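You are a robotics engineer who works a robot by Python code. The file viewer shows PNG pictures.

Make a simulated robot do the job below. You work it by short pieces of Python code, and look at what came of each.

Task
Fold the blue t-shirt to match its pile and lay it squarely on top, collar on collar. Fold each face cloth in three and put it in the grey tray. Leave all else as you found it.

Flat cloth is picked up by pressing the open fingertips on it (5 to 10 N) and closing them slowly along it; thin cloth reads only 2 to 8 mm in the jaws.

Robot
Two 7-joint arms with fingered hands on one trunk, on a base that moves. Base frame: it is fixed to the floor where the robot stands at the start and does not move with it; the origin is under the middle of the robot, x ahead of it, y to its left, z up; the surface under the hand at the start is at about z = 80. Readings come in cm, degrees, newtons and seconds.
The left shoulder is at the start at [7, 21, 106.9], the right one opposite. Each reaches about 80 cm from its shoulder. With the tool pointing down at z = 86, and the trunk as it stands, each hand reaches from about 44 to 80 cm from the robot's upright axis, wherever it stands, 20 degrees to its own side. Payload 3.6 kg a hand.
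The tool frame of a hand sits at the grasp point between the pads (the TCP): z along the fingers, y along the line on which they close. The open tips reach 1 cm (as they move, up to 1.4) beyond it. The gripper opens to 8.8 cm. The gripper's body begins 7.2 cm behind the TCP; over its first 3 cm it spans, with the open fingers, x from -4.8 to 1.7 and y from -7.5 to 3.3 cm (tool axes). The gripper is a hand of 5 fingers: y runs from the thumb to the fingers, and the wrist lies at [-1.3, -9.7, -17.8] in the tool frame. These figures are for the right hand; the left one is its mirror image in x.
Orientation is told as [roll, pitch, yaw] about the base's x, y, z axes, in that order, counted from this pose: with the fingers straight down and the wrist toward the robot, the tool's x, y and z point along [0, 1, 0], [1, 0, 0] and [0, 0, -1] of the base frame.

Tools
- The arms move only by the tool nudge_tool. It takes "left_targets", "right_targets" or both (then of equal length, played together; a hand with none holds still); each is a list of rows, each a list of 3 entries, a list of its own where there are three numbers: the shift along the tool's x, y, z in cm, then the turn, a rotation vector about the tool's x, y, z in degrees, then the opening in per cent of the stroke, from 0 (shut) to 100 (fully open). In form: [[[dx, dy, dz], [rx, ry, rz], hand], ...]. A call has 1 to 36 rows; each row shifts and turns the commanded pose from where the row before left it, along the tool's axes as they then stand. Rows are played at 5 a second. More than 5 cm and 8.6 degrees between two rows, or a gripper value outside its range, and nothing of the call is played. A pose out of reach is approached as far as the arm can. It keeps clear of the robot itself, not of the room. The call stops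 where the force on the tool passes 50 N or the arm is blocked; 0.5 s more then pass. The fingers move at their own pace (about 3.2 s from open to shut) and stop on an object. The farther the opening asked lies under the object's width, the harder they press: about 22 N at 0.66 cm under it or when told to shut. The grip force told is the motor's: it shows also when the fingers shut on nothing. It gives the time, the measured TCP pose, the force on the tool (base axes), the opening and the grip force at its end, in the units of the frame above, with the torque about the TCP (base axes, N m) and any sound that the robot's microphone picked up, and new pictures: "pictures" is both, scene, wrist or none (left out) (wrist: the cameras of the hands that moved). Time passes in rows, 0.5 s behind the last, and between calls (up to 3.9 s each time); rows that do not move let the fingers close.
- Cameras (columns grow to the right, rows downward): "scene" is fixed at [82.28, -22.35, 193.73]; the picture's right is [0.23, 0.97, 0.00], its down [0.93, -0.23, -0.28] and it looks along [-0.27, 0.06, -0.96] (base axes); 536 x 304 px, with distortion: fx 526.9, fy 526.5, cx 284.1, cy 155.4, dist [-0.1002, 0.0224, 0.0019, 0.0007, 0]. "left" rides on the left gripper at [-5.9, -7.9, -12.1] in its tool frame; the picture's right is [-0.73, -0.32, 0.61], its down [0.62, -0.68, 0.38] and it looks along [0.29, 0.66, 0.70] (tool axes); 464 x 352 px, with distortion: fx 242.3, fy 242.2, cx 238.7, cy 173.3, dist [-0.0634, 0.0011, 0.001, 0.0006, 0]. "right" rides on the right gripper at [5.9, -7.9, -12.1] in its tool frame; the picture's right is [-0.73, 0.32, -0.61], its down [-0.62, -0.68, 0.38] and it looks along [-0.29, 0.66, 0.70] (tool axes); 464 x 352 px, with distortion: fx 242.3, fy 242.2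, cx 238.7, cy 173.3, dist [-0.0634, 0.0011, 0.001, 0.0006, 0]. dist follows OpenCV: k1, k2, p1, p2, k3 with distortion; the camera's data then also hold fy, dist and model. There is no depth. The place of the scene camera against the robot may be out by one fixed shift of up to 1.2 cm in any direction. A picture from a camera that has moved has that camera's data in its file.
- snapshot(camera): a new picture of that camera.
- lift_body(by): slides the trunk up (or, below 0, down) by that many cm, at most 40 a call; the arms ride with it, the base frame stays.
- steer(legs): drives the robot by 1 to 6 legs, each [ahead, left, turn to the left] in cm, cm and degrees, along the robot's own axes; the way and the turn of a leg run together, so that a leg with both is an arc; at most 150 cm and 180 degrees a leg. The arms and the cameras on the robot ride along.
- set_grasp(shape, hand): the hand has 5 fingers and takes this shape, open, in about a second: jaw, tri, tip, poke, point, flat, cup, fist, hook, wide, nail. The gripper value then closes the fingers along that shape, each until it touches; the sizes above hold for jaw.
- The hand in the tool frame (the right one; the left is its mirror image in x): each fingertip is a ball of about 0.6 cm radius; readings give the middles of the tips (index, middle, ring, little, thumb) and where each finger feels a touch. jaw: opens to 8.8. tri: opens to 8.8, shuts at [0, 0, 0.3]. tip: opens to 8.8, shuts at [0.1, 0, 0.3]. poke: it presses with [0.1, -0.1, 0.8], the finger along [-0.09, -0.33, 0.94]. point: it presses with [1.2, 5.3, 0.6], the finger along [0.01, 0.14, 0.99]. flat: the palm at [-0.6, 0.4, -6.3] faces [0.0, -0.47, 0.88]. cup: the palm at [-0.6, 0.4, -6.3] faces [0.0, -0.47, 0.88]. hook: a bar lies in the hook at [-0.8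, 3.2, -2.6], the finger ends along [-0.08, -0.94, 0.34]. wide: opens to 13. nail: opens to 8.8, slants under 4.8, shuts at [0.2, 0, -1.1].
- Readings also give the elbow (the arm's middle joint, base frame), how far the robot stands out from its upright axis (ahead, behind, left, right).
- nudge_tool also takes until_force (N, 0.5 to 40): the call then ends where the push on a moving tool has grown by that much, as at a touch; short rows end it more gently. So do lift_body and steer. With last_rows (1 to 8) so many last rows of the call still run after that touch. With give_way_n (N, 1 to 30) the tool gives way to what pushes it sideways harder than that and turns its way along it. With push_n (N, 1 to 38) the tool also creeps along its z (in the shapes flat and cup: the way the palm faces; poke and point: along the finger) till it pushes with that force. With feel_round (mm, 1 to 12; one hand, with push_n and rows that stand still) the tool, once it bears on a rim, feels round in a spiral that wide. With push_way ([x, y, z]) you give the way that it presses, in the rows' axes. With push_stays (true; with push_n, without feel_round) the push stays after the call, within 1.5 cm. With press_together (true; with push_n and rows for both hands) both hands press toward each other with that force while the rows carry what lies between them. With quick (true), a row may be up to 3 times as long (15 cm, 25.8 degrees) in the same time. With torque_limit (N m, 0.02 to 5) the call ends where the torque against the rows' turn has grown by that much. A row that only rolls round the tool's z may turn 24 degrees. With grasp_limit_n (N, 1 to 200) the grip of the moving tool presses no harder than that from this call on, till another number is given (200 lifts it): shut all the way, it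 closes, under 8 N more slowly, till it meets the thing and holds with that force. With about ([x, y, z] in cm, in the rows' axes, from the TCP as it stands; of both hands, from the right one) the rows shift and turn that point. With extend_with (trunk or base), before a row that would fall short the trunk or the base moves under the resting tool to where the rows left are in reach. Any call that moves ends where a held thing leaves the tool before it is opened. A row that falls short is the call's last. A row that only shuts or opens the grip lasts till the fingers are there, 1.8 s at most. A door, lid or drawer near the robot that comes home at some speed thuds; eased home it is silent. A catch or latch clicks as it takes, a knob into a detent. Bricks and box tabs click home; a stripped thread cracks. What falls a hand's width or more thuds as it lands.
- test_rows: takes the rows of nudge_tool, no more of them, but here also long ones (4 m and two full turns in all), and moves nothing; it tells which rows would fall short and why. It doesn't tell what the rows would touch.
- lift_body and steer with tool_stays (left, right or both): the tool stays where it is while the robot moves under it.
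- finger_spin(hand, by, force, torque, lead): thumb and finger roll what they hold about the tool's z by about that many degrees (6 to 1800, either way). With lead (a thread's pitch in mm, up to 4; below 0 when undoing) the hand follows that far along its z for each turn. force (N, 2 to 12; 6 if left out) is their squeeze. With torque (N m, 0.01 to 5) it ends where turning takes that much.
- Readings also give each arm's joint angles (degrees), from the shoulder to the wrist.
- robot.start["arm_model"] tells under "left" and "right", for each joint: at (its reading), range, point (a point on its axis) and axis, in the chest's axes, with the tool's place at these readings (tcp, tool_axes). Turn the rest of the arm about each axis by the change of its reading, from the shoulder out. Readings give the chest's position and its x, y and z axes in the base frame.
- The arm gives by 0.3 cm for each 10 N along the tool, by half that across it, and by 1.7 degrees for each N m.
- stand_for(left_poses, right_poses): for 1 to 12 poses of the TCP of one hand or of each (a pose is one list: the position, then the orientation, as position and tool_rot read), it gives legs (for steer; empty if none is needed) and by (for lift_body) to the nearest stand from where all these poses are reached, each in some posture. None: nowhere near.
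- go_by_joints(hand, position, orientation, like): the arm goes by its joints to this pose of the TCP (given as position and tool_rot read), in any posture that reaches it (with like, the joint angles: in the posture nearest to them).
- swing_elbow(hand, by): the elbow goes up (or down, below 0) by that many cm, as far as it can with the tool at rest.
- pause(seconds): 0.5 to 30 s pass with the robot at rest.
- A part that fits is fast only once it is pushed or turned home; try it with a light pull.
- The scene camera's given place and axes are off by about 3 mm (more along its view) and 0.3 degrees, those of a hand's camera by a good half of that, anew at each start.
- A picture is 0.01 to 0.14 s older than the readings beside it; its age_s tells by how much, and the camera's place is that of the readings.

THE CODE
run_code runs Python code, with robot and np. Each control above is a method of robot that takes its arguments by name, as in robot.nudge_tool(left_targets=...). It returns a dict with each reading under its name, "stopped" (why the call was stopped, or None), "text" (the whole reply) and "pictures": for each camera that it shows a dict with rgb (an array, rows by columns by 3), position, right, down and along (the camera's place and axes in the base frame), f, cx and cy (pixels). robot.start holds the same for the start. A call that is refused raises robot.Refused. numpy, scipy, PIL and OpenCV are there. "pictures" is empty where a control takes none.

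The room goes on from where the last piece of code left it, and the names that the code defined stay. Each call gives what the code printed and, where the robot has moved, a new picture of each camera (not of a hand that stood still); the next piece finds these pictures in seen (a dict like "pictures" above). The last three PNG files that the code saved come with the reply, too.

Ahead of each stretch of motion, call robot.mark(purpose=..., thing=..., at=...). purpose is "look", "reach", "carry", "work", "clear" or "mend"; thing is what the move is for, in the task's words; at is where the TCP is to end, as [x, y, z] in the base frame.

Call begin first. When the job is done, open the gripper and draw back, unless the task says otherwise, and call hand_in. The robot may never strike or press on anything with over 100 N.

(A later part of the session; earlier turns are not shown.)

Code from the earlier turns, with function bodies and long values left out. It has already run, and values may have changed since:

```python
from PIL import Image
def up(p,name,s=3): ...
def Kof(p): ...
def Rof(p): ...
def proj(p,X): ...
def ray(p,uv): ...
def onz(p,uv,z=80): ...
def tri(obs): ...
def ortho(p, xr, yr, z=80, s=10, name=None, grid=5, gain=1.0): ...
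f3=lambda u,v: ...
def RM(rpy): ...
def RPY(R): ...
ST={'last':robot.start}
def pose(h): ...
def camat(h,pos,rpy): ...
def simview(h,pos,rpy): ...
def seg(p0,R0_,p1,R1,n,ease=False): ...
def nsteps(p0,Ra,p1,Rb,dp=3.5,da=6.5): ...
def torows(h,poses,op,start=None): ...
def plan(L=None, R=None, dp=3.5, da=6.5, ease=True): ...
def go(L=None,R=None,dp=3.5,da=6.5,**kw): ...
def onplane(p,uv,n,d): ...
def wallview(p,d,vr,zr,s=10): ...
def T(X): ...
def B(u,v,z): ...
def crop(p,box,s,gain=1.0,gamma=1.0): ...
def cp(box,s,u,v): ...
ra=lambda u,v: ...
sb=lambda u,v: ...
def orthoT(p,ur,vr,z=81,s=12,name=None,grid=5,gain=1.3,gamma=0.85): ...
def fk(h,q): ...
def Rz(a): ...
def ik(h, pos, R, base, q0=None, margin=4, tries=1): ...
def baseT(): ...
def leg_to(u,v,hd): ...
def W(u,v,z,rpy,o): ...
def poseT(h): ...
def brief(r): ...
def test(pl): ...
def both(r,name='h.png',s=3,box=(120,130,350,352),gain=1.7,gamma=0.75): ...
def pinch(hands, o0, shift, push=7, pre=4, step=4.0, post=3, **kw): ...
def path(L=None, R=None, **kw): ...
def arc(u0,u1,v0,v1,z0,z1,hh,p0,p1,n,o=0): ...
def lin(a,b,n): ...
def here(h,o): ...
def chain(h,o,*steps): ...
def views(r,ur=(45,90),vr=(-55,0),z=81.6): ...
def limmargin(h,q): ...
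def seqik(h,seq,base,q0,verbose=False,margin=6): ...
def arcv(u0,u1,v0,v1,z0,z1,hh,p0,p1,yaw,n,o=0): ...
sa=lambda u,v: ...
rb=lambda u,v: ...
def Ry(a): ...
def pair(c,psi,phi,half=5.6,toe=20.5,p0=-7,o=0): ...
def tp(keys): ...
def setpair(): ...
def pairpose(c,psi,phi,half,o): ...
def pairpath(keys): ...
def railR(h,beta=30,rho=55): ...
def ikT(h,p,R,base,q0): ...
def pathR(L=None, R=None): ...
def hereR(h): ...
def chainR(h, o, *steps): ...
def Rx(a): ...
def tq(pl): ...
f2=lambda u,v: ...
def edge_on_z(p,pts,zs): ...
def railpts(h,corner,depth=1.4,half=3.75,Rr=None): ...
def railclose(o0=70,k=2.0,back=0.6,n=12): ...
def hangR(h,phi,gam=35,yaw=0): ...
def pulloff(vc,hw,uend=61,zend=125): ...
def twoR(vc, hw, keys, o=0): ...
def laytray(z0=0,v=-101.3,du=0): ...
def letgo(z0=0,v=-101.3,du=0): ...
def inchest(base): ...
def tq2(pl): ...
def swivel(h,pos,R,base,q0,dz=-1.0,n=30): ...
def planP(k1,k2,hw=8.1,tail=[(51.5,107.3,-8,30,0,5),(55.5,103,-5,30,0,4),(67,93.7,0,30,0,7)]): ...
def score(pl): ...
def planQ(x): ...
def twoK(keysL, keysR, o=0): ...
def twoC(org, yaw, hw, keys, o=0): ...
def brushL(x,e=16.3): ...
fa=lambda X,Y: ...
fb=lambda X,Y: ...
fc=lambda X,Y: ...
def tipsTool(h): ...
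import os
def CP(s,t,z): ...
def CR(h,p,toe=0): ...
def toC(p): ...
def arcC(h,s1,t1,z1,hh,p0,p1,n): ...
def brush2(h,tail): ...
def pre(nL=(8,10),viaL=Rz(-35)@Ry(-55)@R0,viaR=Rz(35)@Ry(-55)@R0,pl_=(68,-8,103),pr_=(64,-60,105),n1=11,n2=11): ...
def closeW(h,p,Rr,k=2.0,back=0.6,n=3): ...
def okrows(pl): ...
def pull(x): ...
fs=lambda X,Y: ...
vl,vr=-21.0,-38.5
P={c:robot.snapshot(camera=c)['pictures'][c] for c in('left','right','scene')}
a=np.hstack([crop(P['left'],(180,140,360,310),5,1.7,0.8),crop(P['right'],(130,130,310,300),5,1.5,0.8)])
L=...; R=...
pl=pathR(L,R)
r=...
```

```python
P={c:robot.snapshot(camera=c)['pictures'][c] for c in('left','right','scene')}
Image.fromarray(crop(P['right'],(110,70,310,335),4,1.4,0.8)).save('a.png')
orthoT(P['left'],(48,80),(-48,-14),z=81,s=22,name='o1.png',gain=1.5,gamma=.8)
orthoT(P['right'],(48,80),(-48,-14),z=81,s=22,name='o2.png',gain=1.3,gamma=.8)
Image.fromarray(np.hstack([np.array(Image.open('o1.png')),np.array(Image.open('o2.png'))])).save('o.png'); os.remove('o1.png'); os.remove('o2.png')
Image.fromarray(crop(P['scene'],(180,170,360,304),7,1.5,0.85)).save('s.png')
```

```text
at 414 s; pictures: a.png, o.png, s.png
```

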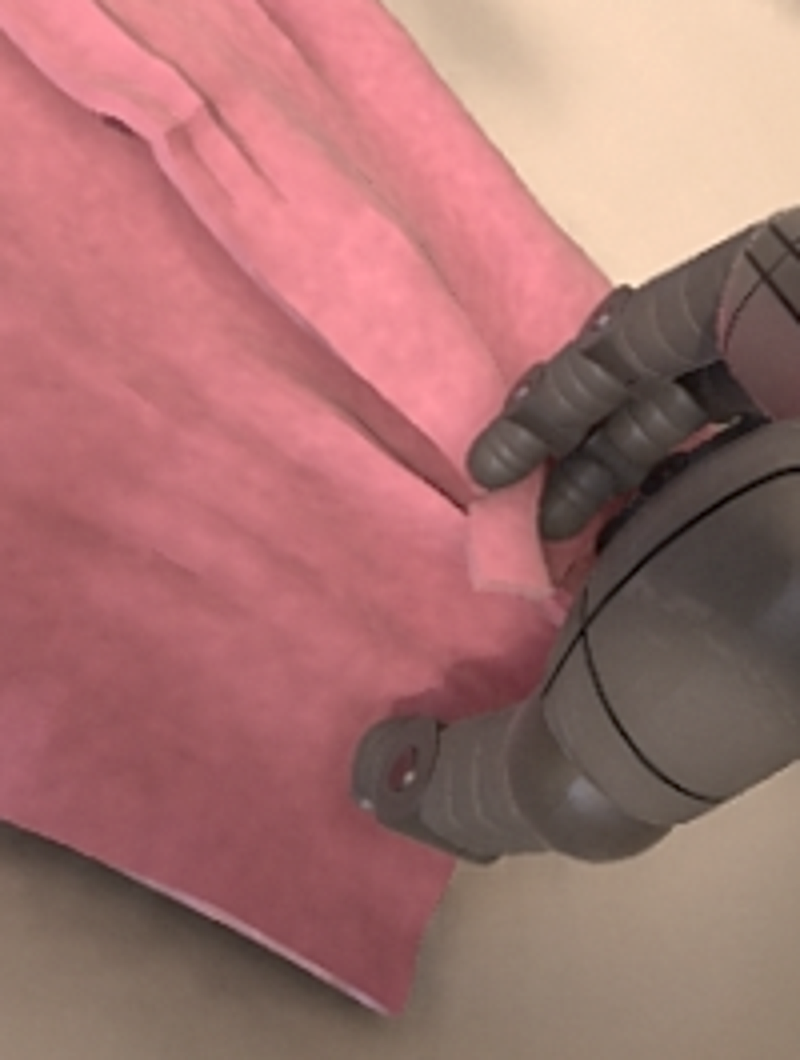

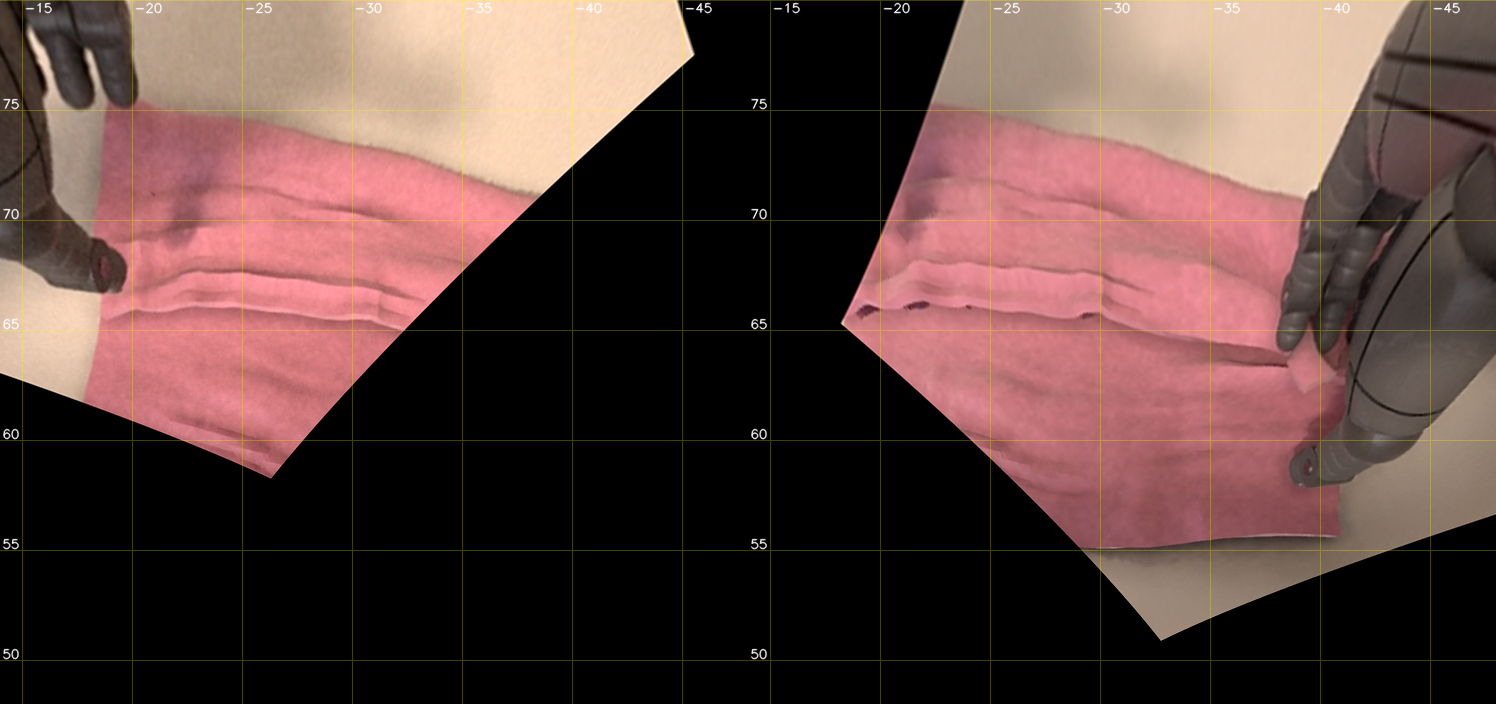

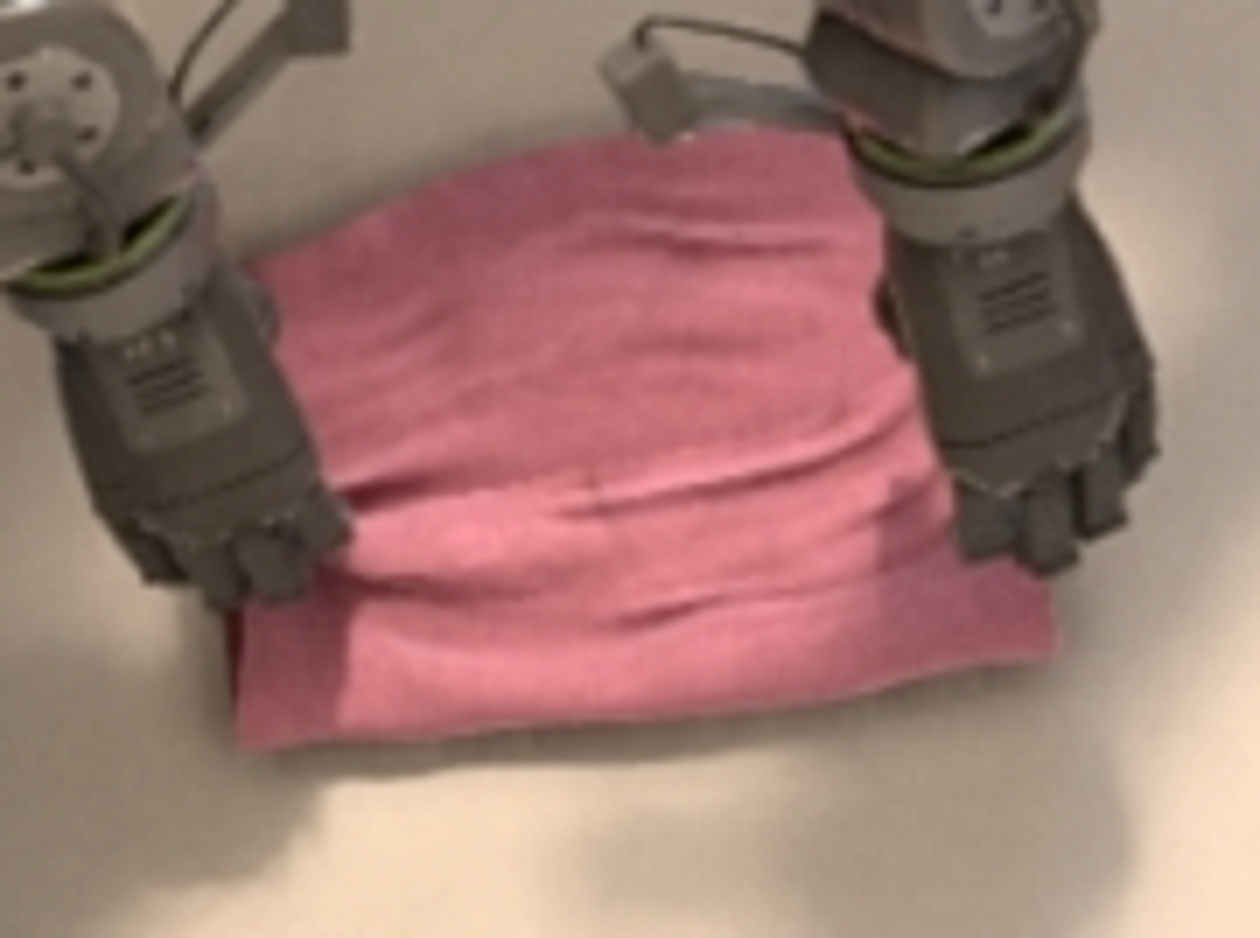

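```python
R=chainR('right',50,((60.8,-39.4,84.2),hangR('right',0,3),58,3),((60.0,-39.8,86.5),hangR('right',-3,0),58,3))
pl=pathR(None,R)
if tq(pl):
    robot.mark(purpose='mend',thing='pink face cloth',at=list(B(60,-39.8,86.5)))
    r=brief(robot.nudge_tool(**pl,pictures='both'))
    P={c:robot.snapshot(camera=c)['pictures'][c] for c in('left','right','scene')}
    both(P,box=(0,0,464,352),s=2,gain=1.4)
    orthoT(P['scene'],(48,88),(-52,-8),z=81,s=20,name='o.png')
```

```text
['every row is in reach']
t 416.0 stopped: None base (15.06, -37.7, -0.2, 119.04)
  left [ 68.38 -20.6   86.26] [-4.  -3.1 -0. ] F [ 0.59 -0.17 -0.5 ] open 4.29 grip 0.0 elbow [ 39.   5. 105.]
  right [ 60.   -39.82  86.53] [-0.1 -3.4  0.1] F [-0.49  0.15 -0.8 ] open 5.09 grip 0.0 elbow [ 51. -68. 115.]
   right joints allow a turn about the tool's z of: [90.0, -70.0]
at 416 s; pictures: scene, right, h.png, o.png
```

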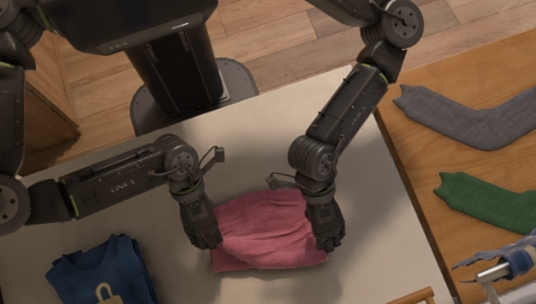

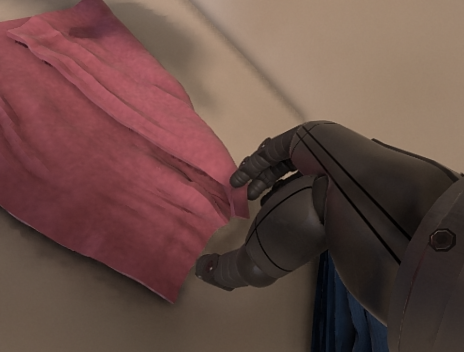

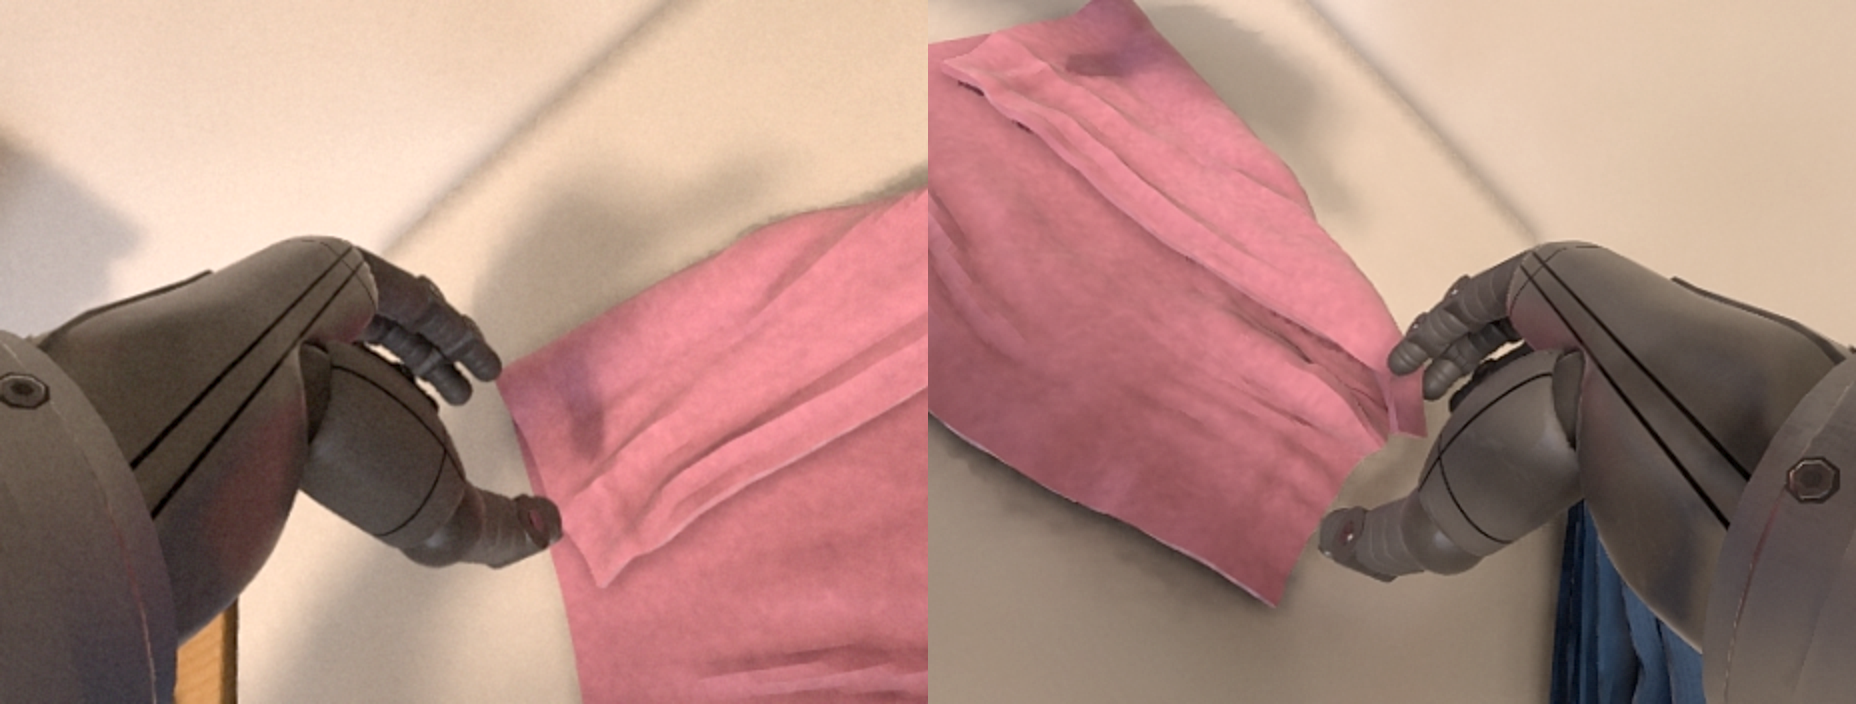

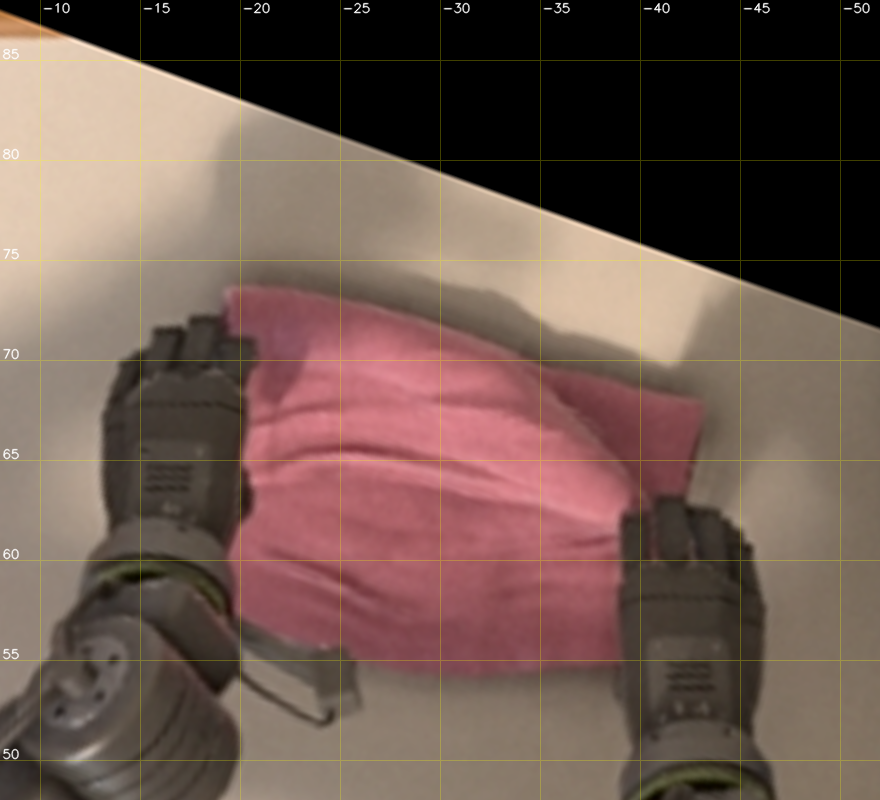

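```python
def boxpts(h,p,Rr,ymax=5.3):
    s=1 if h=='right' else -1
    g=np.array([[s*x,y,z] for x in np.linspace(-4.8,2,6) for y in np.linspace(-5,ymax,8) for z in np.linspace(-10.9,0.5,8)])
    cam=np.array([[s*5.9+a,-7.9+b,-12.1+c] for a in(-2,2) for b in(-2,2) for c in(-2,2)])
    return p+np.vstack([g,cam])@Rr.T
from scipy.spatial.distance import cdist
RLh=Ry(6)@RM((0,-4,-85)); RRh=RM((0,-8,-5))
pLh=np.array([67.0,-33.4,82.0]); pRh=np.array([58.4,-39.7,83.1])
print(cdist(boxpts('left',pLh,RLh),boxpts('right',pRh,RRh)).min())
print((pLh+np.array(ST['last']['left_fingertips'])@RLh.T).round(1).tolist()); print((pRh+np.array(ST['last']['right_fingertips'])@RRh.T).round(1).tolist())
L=chainR('left',50,(np.array([68,-26,87]),RM((0,-4,-48)),50,6),(pLh+[0,0.3,3.3],RLh,50,5),(pLh+[0,0,1.2],RLh,50,2))
R=chainR('right',58,(pRh,RRh,58,7),(pRh,RRh,58,6))
pl=pathR(L,R); print(score(pl),okrows(pl)); print(min(cdist(boxpts('left',*a[:2]),boxpts('right',*b[:2])).min() for a,b in zip(L,R)))
```

```text
1.8485553175950582
[[66.8, -36.3, 81.9], [68.2, -36.1, 81.8], [69.6, -36.0, 82.0], [70.8, -36.1, 82.9], [66.7, -30.6, 81.5]]
[[61.7, -39.5, 83.2], [61.5, -40.9, 83.2], [61.3, -42.4, 83.6], [61.2, -43.6, 84.5], [55.2, -39.4, 82.5]]
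(0, 'OK') True
1.6535580041089752
at 416 s; pictures: scene
```

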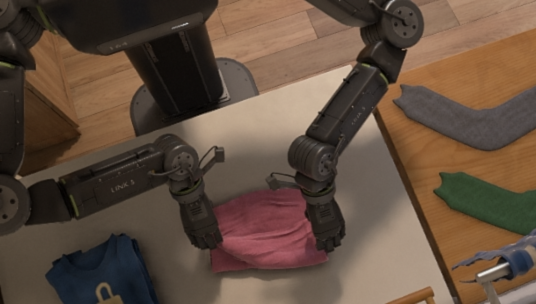

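```python
RLh=Ry(6)@RM((0,0,-85)); pLh=np.array([67.0,-33.2,82.0])
L=chainR('left',50,(np.array([68,-26,87]),RM((0,-2,-48)),50,6),(pLh+[0,0.3,3.3],RLh,50,5),(pLh+[0,0,1.2],RLh,50,2))
pl=pathR(L,R); print(okrows(pl),min(cdist(boxpts('left',*a[:2]),boxpts('right',*b[:2])).min() for a,b in zip(L,R)))
if tq(pl):
    robot.mark(purpose='mend',thing='pink face cloth',at=list(B(67,-33.2,81.6)))
    r=brief(robot.nudge_tool(**pl))
    r=brief(robot.nudge_tool(**pathR(chainR('left',50,(pLh+[0,0,-0.8],RLh,50,6)),None),until_force=5,pictures='both'))
    P={c:robot.snapshot(camera=c)['pictures'][c] for c in('left','right','scene')}
    both(P,box=(0,0,464,352),s=2,gain=1.4)
    orthoT(P['scene'],(48,88),(-52,-8),z=81,s=20,name='o.png')
```

```text
True 1.696199705383524
['every row is in reach']
t 419.2 stopped: None base (15.06, -37.7, -0.2, 119.15)
  left [ 67.03 -33.3   83.25] [ -6.2   0.4 -85. ] F [ 0.88 -0.2   0.  ] open 4.29 grip 0.0 elbow [ 47.  -5. 106.]
  right [ 58.39 -39.76  83.09] [-0.1 -7.8 -4.9] F [ 0.03  0.3  -0.1 ] open 5.0 grip 0.0 elbow [ 52. -62. 118.]
   left joints allow a turn about the tool's z of: [40.0, -170.0] | right joints allow a turn about the tool's z of: [50.0, -360.0]
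t 421.3 stopped: stopped in row 6 (left hand): the force on the tool changed by as much as was asked; the commanded pose now lies on the row's line, as far along as the tool got base (15.06, -37.7, -0.2, 119.15)
  left [ 67.07 -33.2   81.59] [ -6.1   0.3 -84.9] F [-0.08 -0.7   3.2 ] open 4.31 grip 0.1 elbow [ 47.  -5. 105.]
  right [ 58.38 -39.77  83.08] [-0.1 -7.8 -4.9] F [ 0.02  0.2  -0.1 ] open 5.02 grip 0.1 elbow [ 52. -62. 118.]
   left joints allow a turn about the tool's z of: [40.0, -170.0] | stopped in row 6 (left hand): the force on the tool changed by as much as was asked; the commanded pose now lies on the row's line, as far along as the tool got
at 421 s; pictures: scene, right, left, h.png, o.png
```

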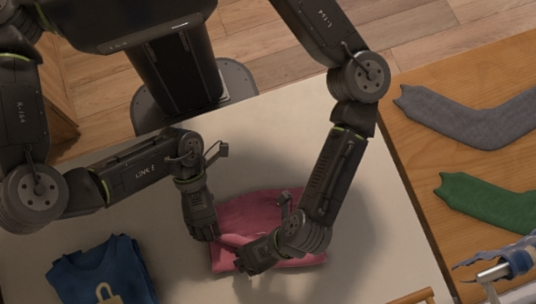

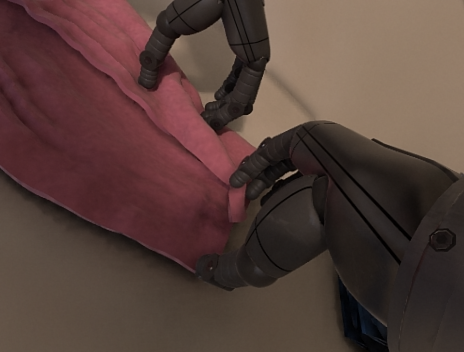

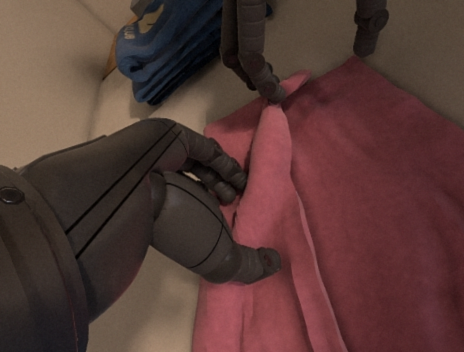

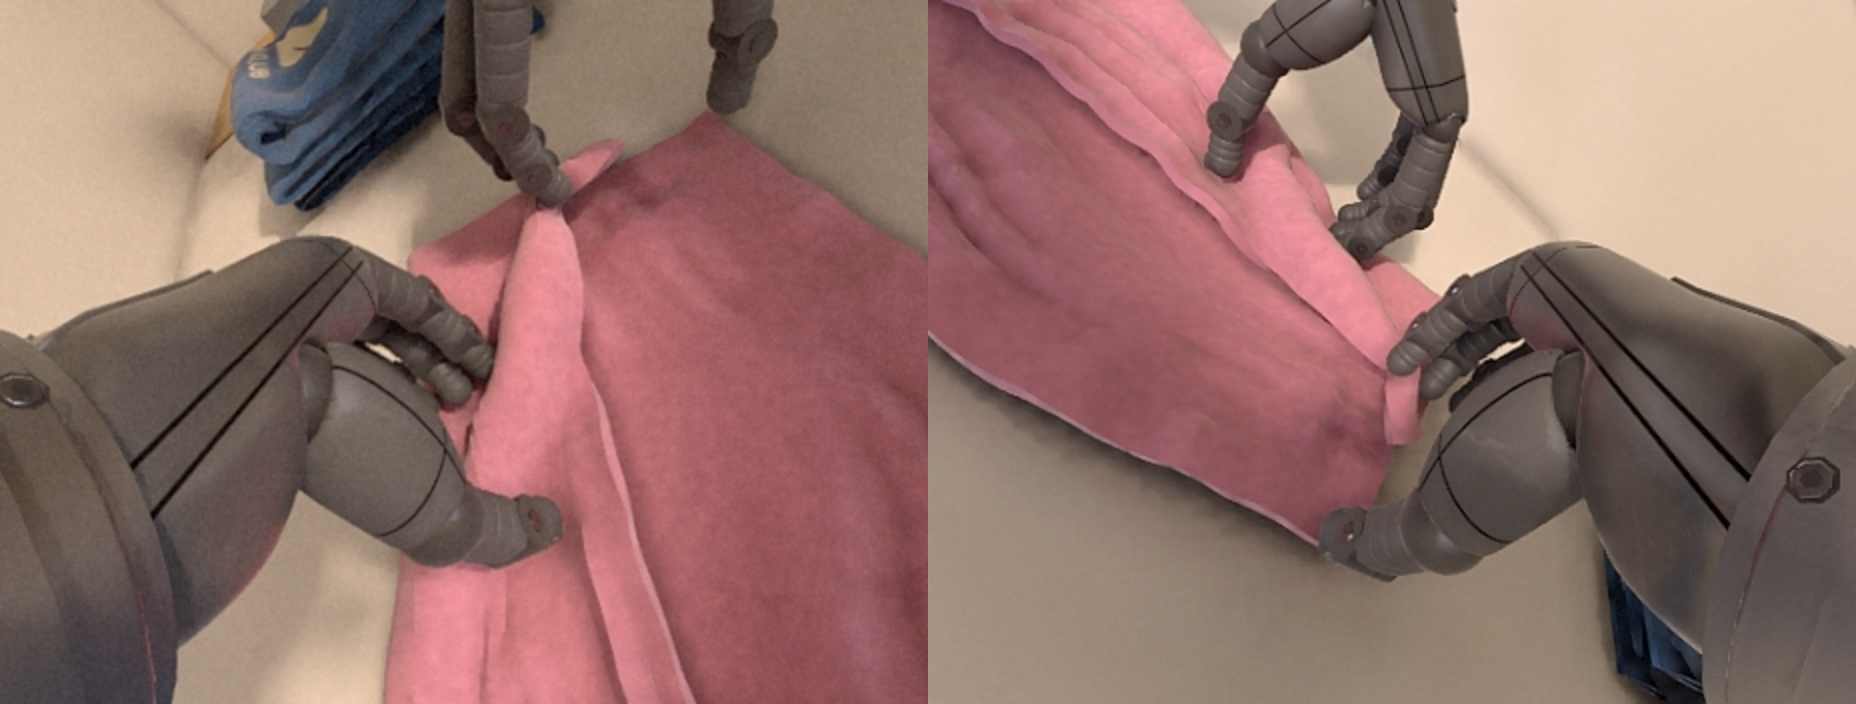

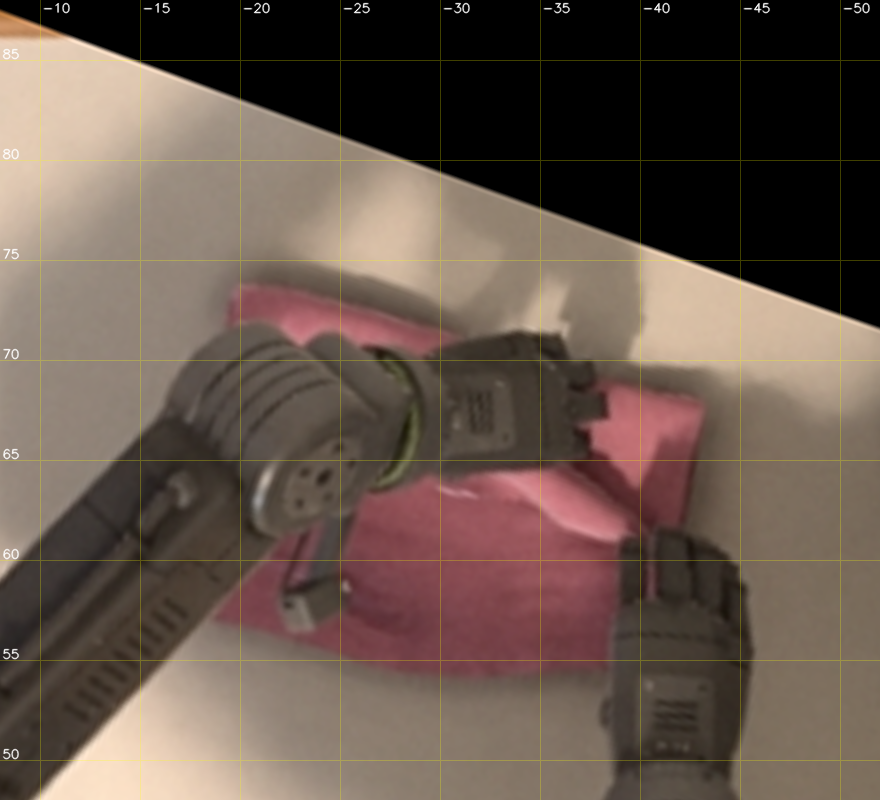

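```python
pl0,Rl0=hereR('left')
L=chainR('left',50,(pl0+[0,0,-0.22],Rl0,50,1),(pl0+[0,0,-0.22],Rl0,50,9))
R=chainR('right',58,((56.5,-40.2,82.9),RM((0,-6,-3)),58,4),((53.3,-40.6,82.9),RM((0,-3,0)),58,6))
pl=pathR(L,R)
if tq(pl):
    robot.mark(purpose='mend',thing='pink face cloth',at=list(B(53.3,-40.6,82.9)))
    r=brief(robot.nudge_tool(**pl,pictures='both'))
    P={c:robot.snapshot(camera=c)['pictures'][c] for c in('left','right','scene')}
    both(P,box=(0,0,464,352),s=2,gain=1.4)
    orthoT(P['scene'],(48,88),(-52,-8),z=81,s=20,name='o.png')
```

```text
['every row is in reach']
t 424.8 stopped: None base (15.06, -37.7, -0.2, 119.3)
  left [ 67.08 -33.22  81.52] [ -5.7   0.4 -84.9] F [-0.61  0.87  6.4 ] open 4.39 grip 0.0 elbow [ 47.  -5. 105.]
  right [ 53.31 -40.54  82.81] [ 0.2 -3.  -0.2] F [-0.19  0.12  0.1 ] open 5.11 grip 0.0 elbow [ 52. -63. 118.]
   left joints allow a turn about the tool's z of: [40.0, -170.0] | right joints allow a turn about the tool's z of: [40.0, -280.0]
at 425 s; pictures: scene, right, h.png, o.png
```

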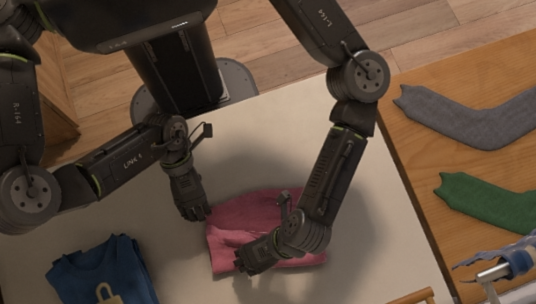

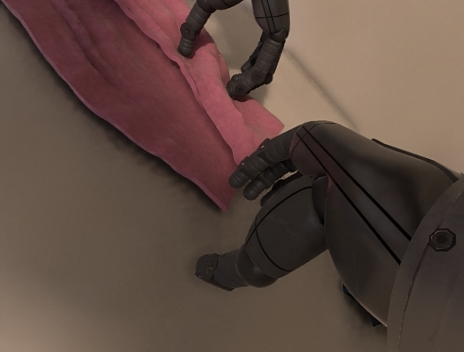

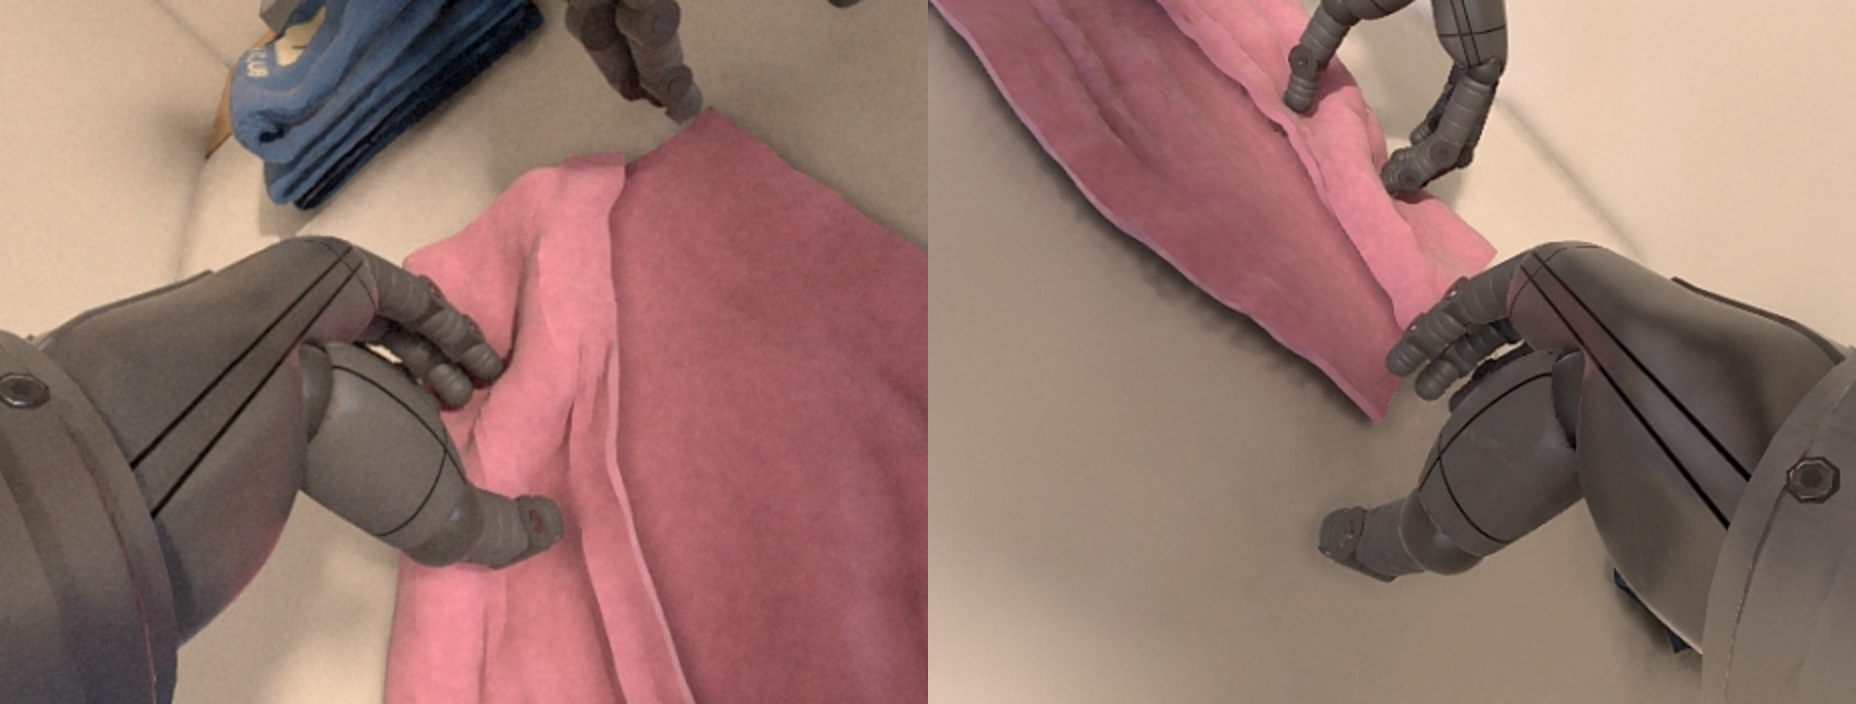

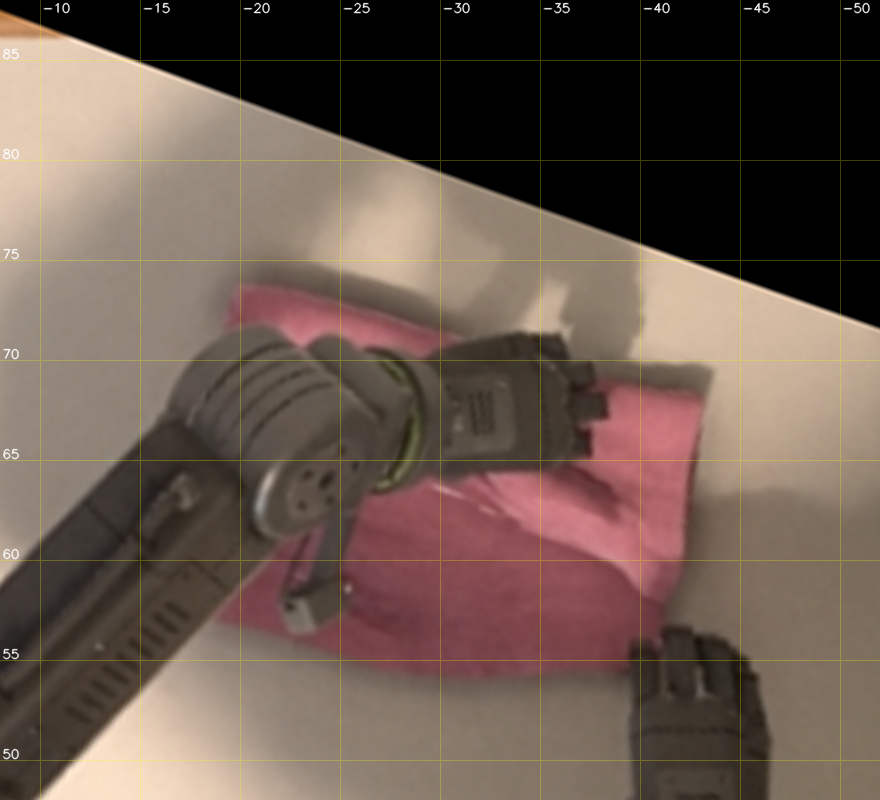

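```python
orthoT(P['left'],(48,80),(-48,-14),z=81,s=22,name='o1.png',gain=1.5,gamma=.8)
orthoT(P['right'],(48,80),(-48,-14),z=81,s=22,name='o2.png',gain=1.3,gamma=.8)
Image.fromarray(np.hstack([np.array(Image.open('o1.png')),np.array(Image.open('o2.png'))])).save('o.png'); os.remove('o1.png'); os.remove('o2.png')
X,e=tri([(P['left'],f2(710,106)),(P['right'],f2(1382-928,422))]); print('tail R',T(X),e)
X,e=tri([(P['left'],f2(404,258)),(P['right'],f2(1497-928,252))]); print('fold R',T(X),e)
Image.fromarray(crop(P['left'],(190,40,400,240),5,1.6,0.8)).save('a.png')
Image.fromarray(crop(P['scene'],(180,170,360,304),7,1.5,0.85)).save('s.png')
```

```text
tail R [ 55.   -40.88  81.13] [0.11, 0.11]
fold R [ 68.11 -42.77  82.29] [0.1, 0.1]
at 425 s; pictures: o.png, a.png, s.png
```

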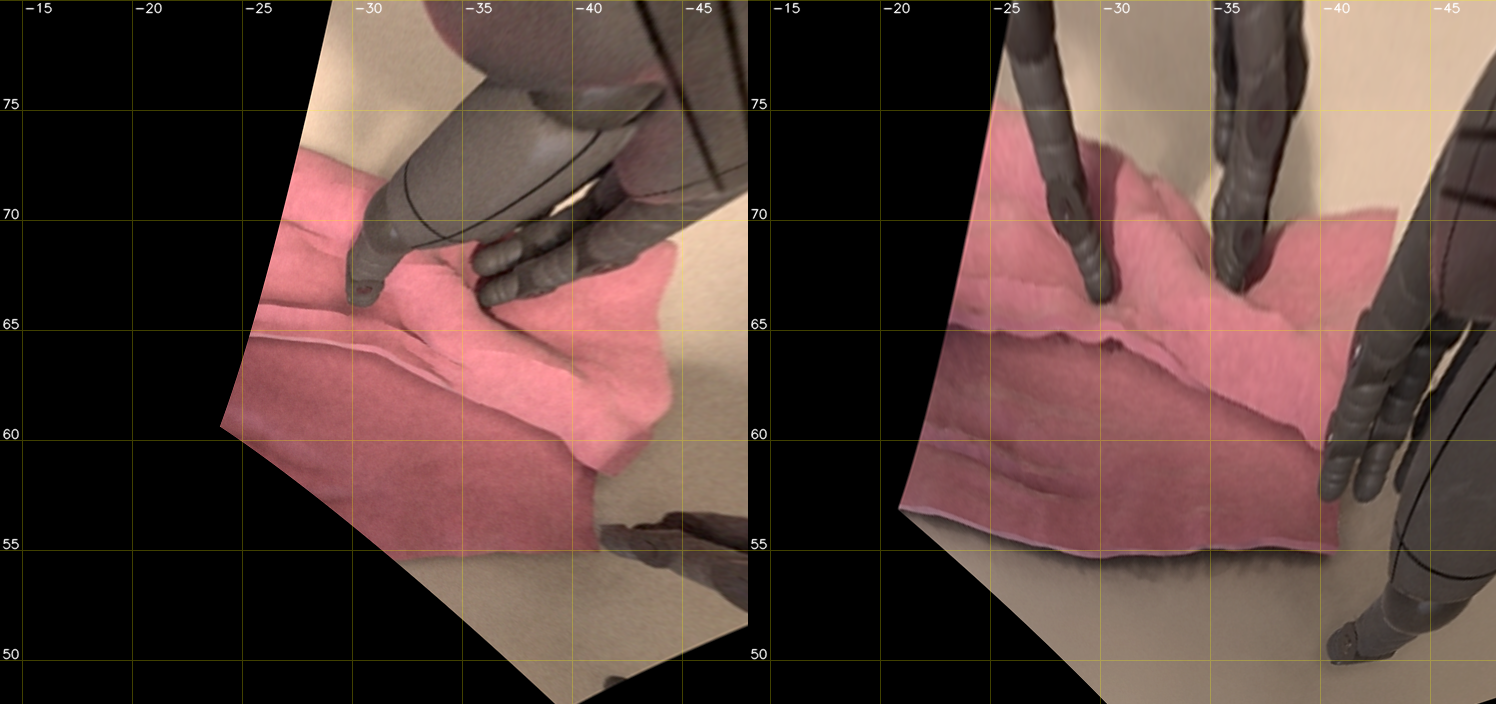

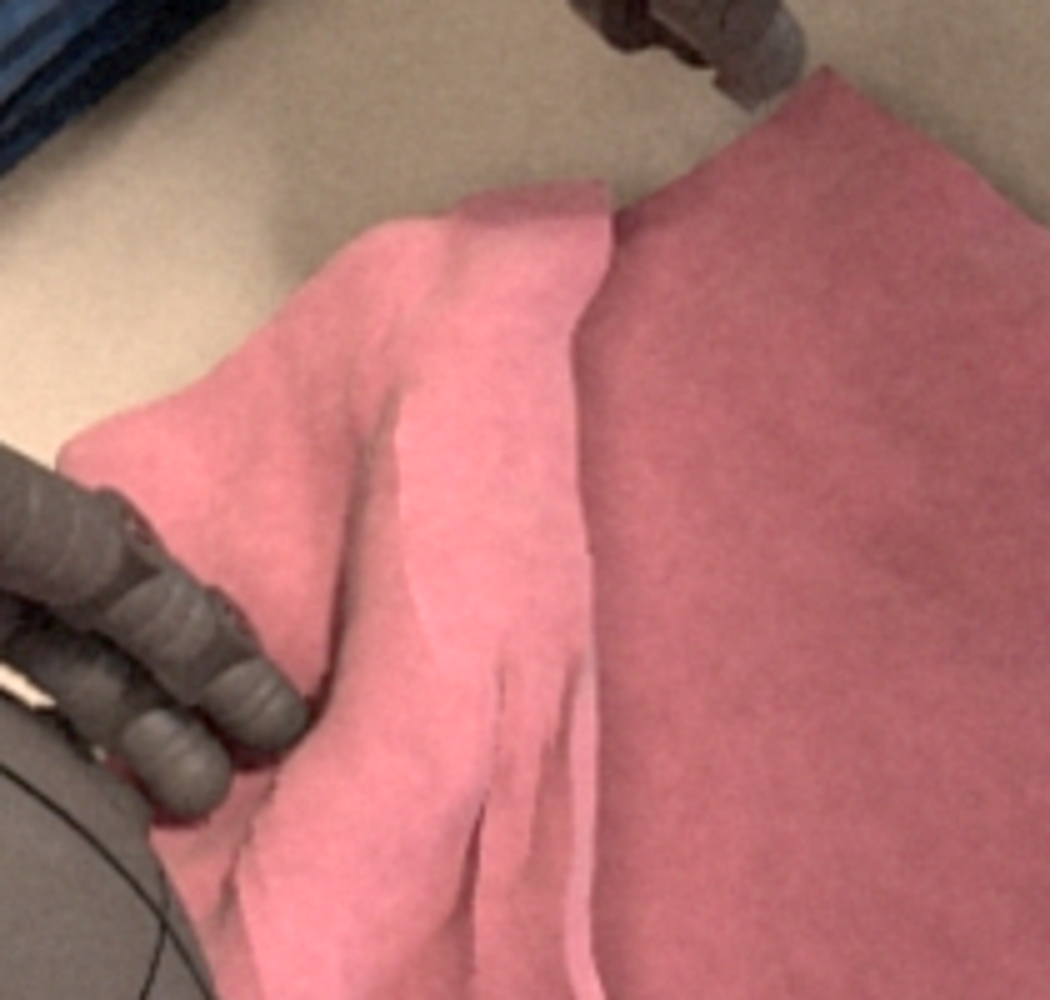

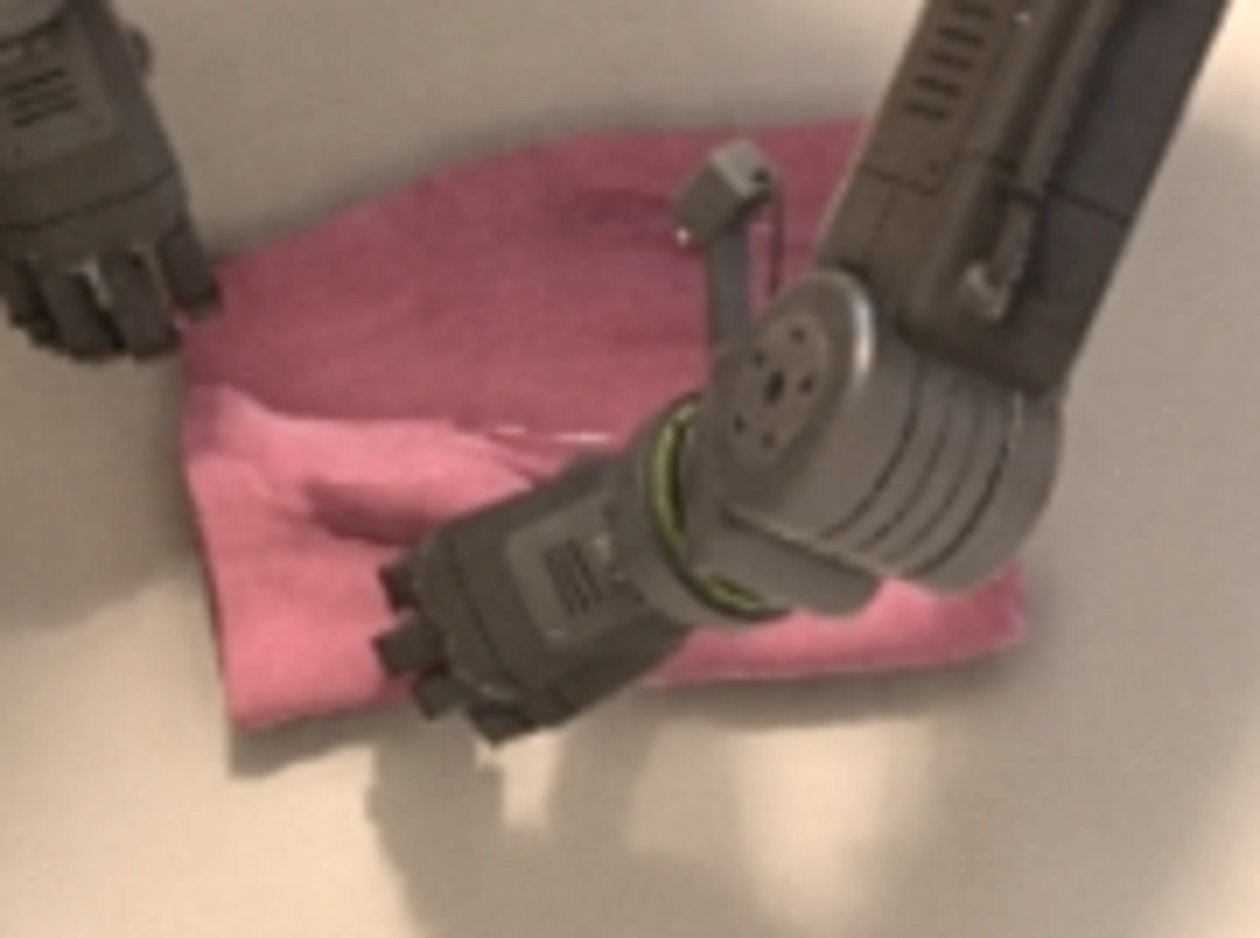

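```python
Rp=RM((0,-3,-3))
R=chainR('right',58,((55.0,-38.2,83.2),Rp,47,3),((55.55,-37.4,82.6),Rp,45,2))
pl=pathR(None,R)
if tq(pl):
    robot.mark(purpose='reach',thing='pink face cloth',at=list(B(55.55,-37.4,81.3)))
    r=brief(robot.nudge_tool(**pl))
    r=brief(robot.nudge_tool(**pathR(None,chainR('right',45,((55.55,-37.4,81.3),Rp,45,3))),until_force=5,pictures='both'))
    Image.fromarray(np.hstack([crop(robot.snapshot(camera='left')['pictures']['left'],(0,0,464,352),2,1.5,0.75),crop(r['pictures']['right'],(0,0,464,352),2,1.4,0.75)])).save('h.png')
```

```text
['every row is in reach']
t 427.2 stopped: None base (15.06, -37.7, -0.2, 119.08)
  left [ 67.08 -33.22  81.51] [ -5.8   0.4 -84.8] F [0.29 0.77 5.9 ] open 4.43 grip 0.1 elbow [ 47.  -5. 105.]
  right [ 55.57 -37.34  82.63] [-0.1 -3.2 -2.8] F [-0.44 -0.35  0.  ] open 3.93 grip 0.0 elbow [ 52. -61. 117.]
   right joints allow a turn about the tool's z of: [50.0, -280.0]
t 428.4 stopped: None base (15.06, -37.7, -0.2, 119.08)
  left [ 67.07 -33.22  81.53] [ -5.7   0.3 -84.9] F [-0.43 -0.25  6.7 ] open 4.39 grip 0.0 elbow [ 47.  -5. 105.]
  right [ 55.48 -37.42  81.33] [-0.1 -3.2 -2.8] F [-0.52 -0.14  0.4 ] open 3.93 grip 0.1 elbow [ 52. -60. 116.]
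   right joints allow a turn about the tool's z of: [50.0, -300.0]
at 428 s; pictures: scene, right, h.png
```

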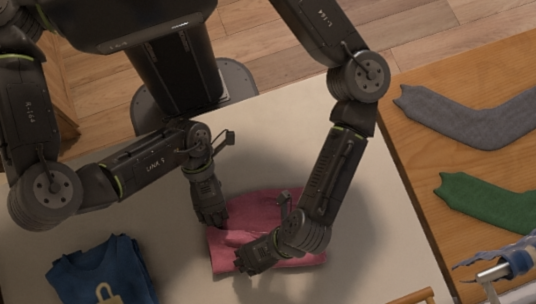

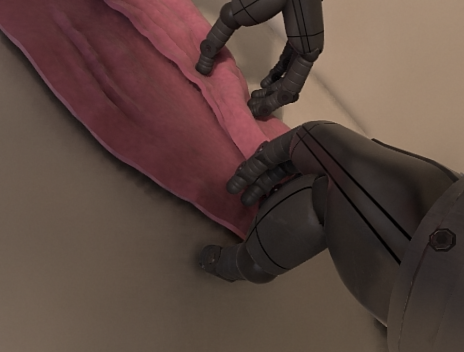

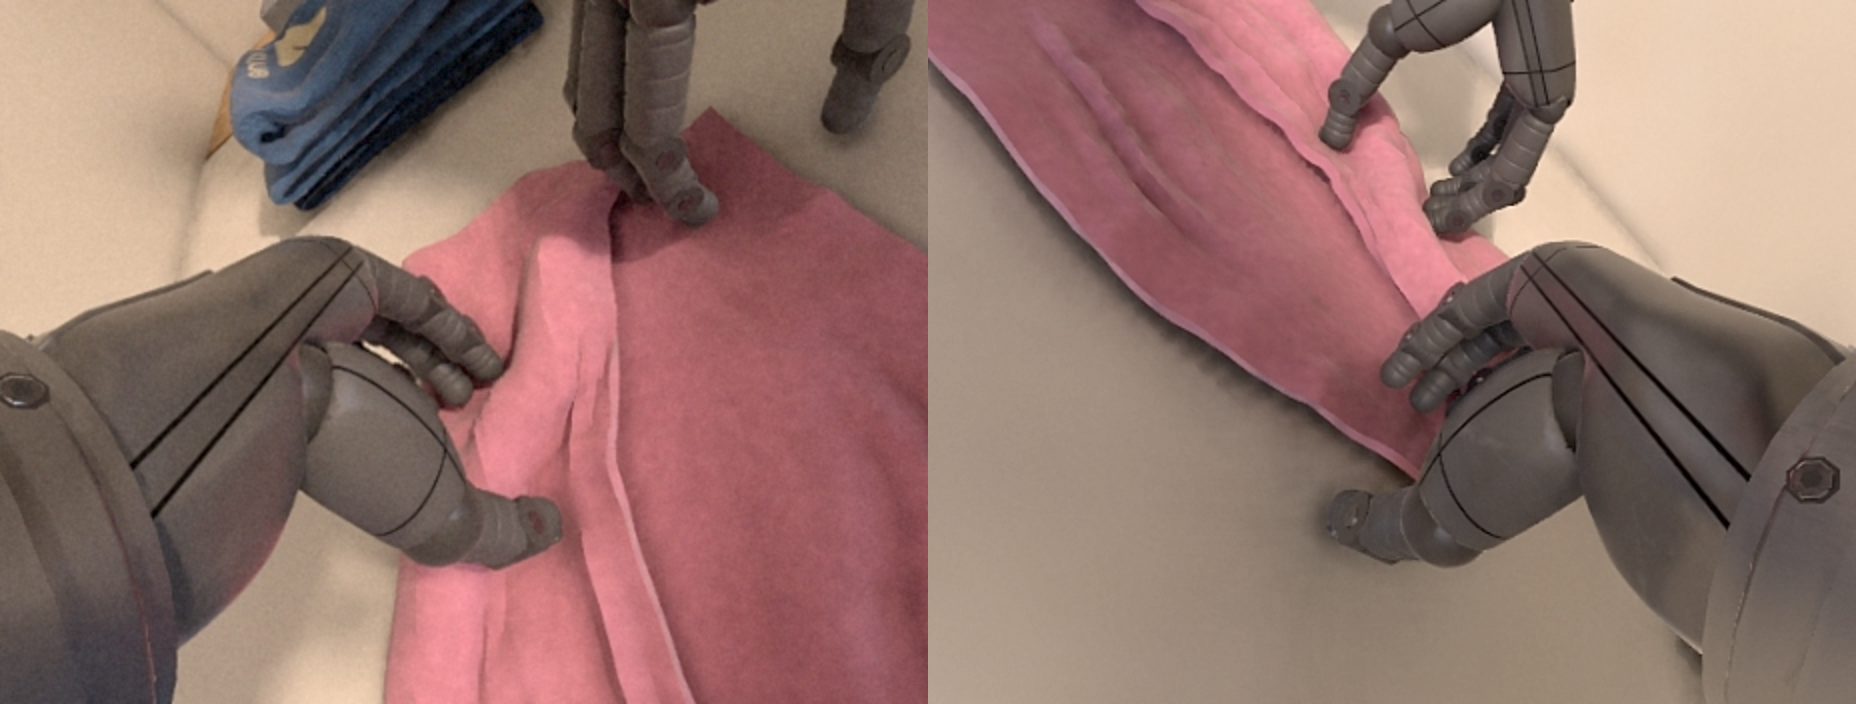

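```python
robot.mark(purpose='mend',thing='pink face cloth',at=list(B(52,-36.8,81.7)))
r=pinch(['right'],45,{'right':(0.2,0,0)})
Image.fromarray(np.hstack([crop(robot.snapshot(camera='left')['pictures']['left'],(0,0,464,352),2,1.5,0.75),crop(r['pictures']['right'],(0,0,464,352),2,1.4,0.75)])).save('h.png')
```

```text
t 433.8 stopped: None base (15.06, -37.7, -0.2, 119.08)
  left [ 67.07 -33.24  81.51] [ -5.7   0.4 -84.8] F [ 0.23 -0.63  5.6 ] open 4.43 grip 0.0 elbow [ 47.  -5. 105.]
  right [ 55.8  -37.54  81.08] [-0.  -3.4 -2.8] F [-0.08 -1.6   7.8 ] open 0.68 grip 22.1 elbow [ 52. -61. 116.]
   right joints allow a turn about the tool's z of: [60.0, -310.0]
at 434 s; pictures: scene, right, h.png
```

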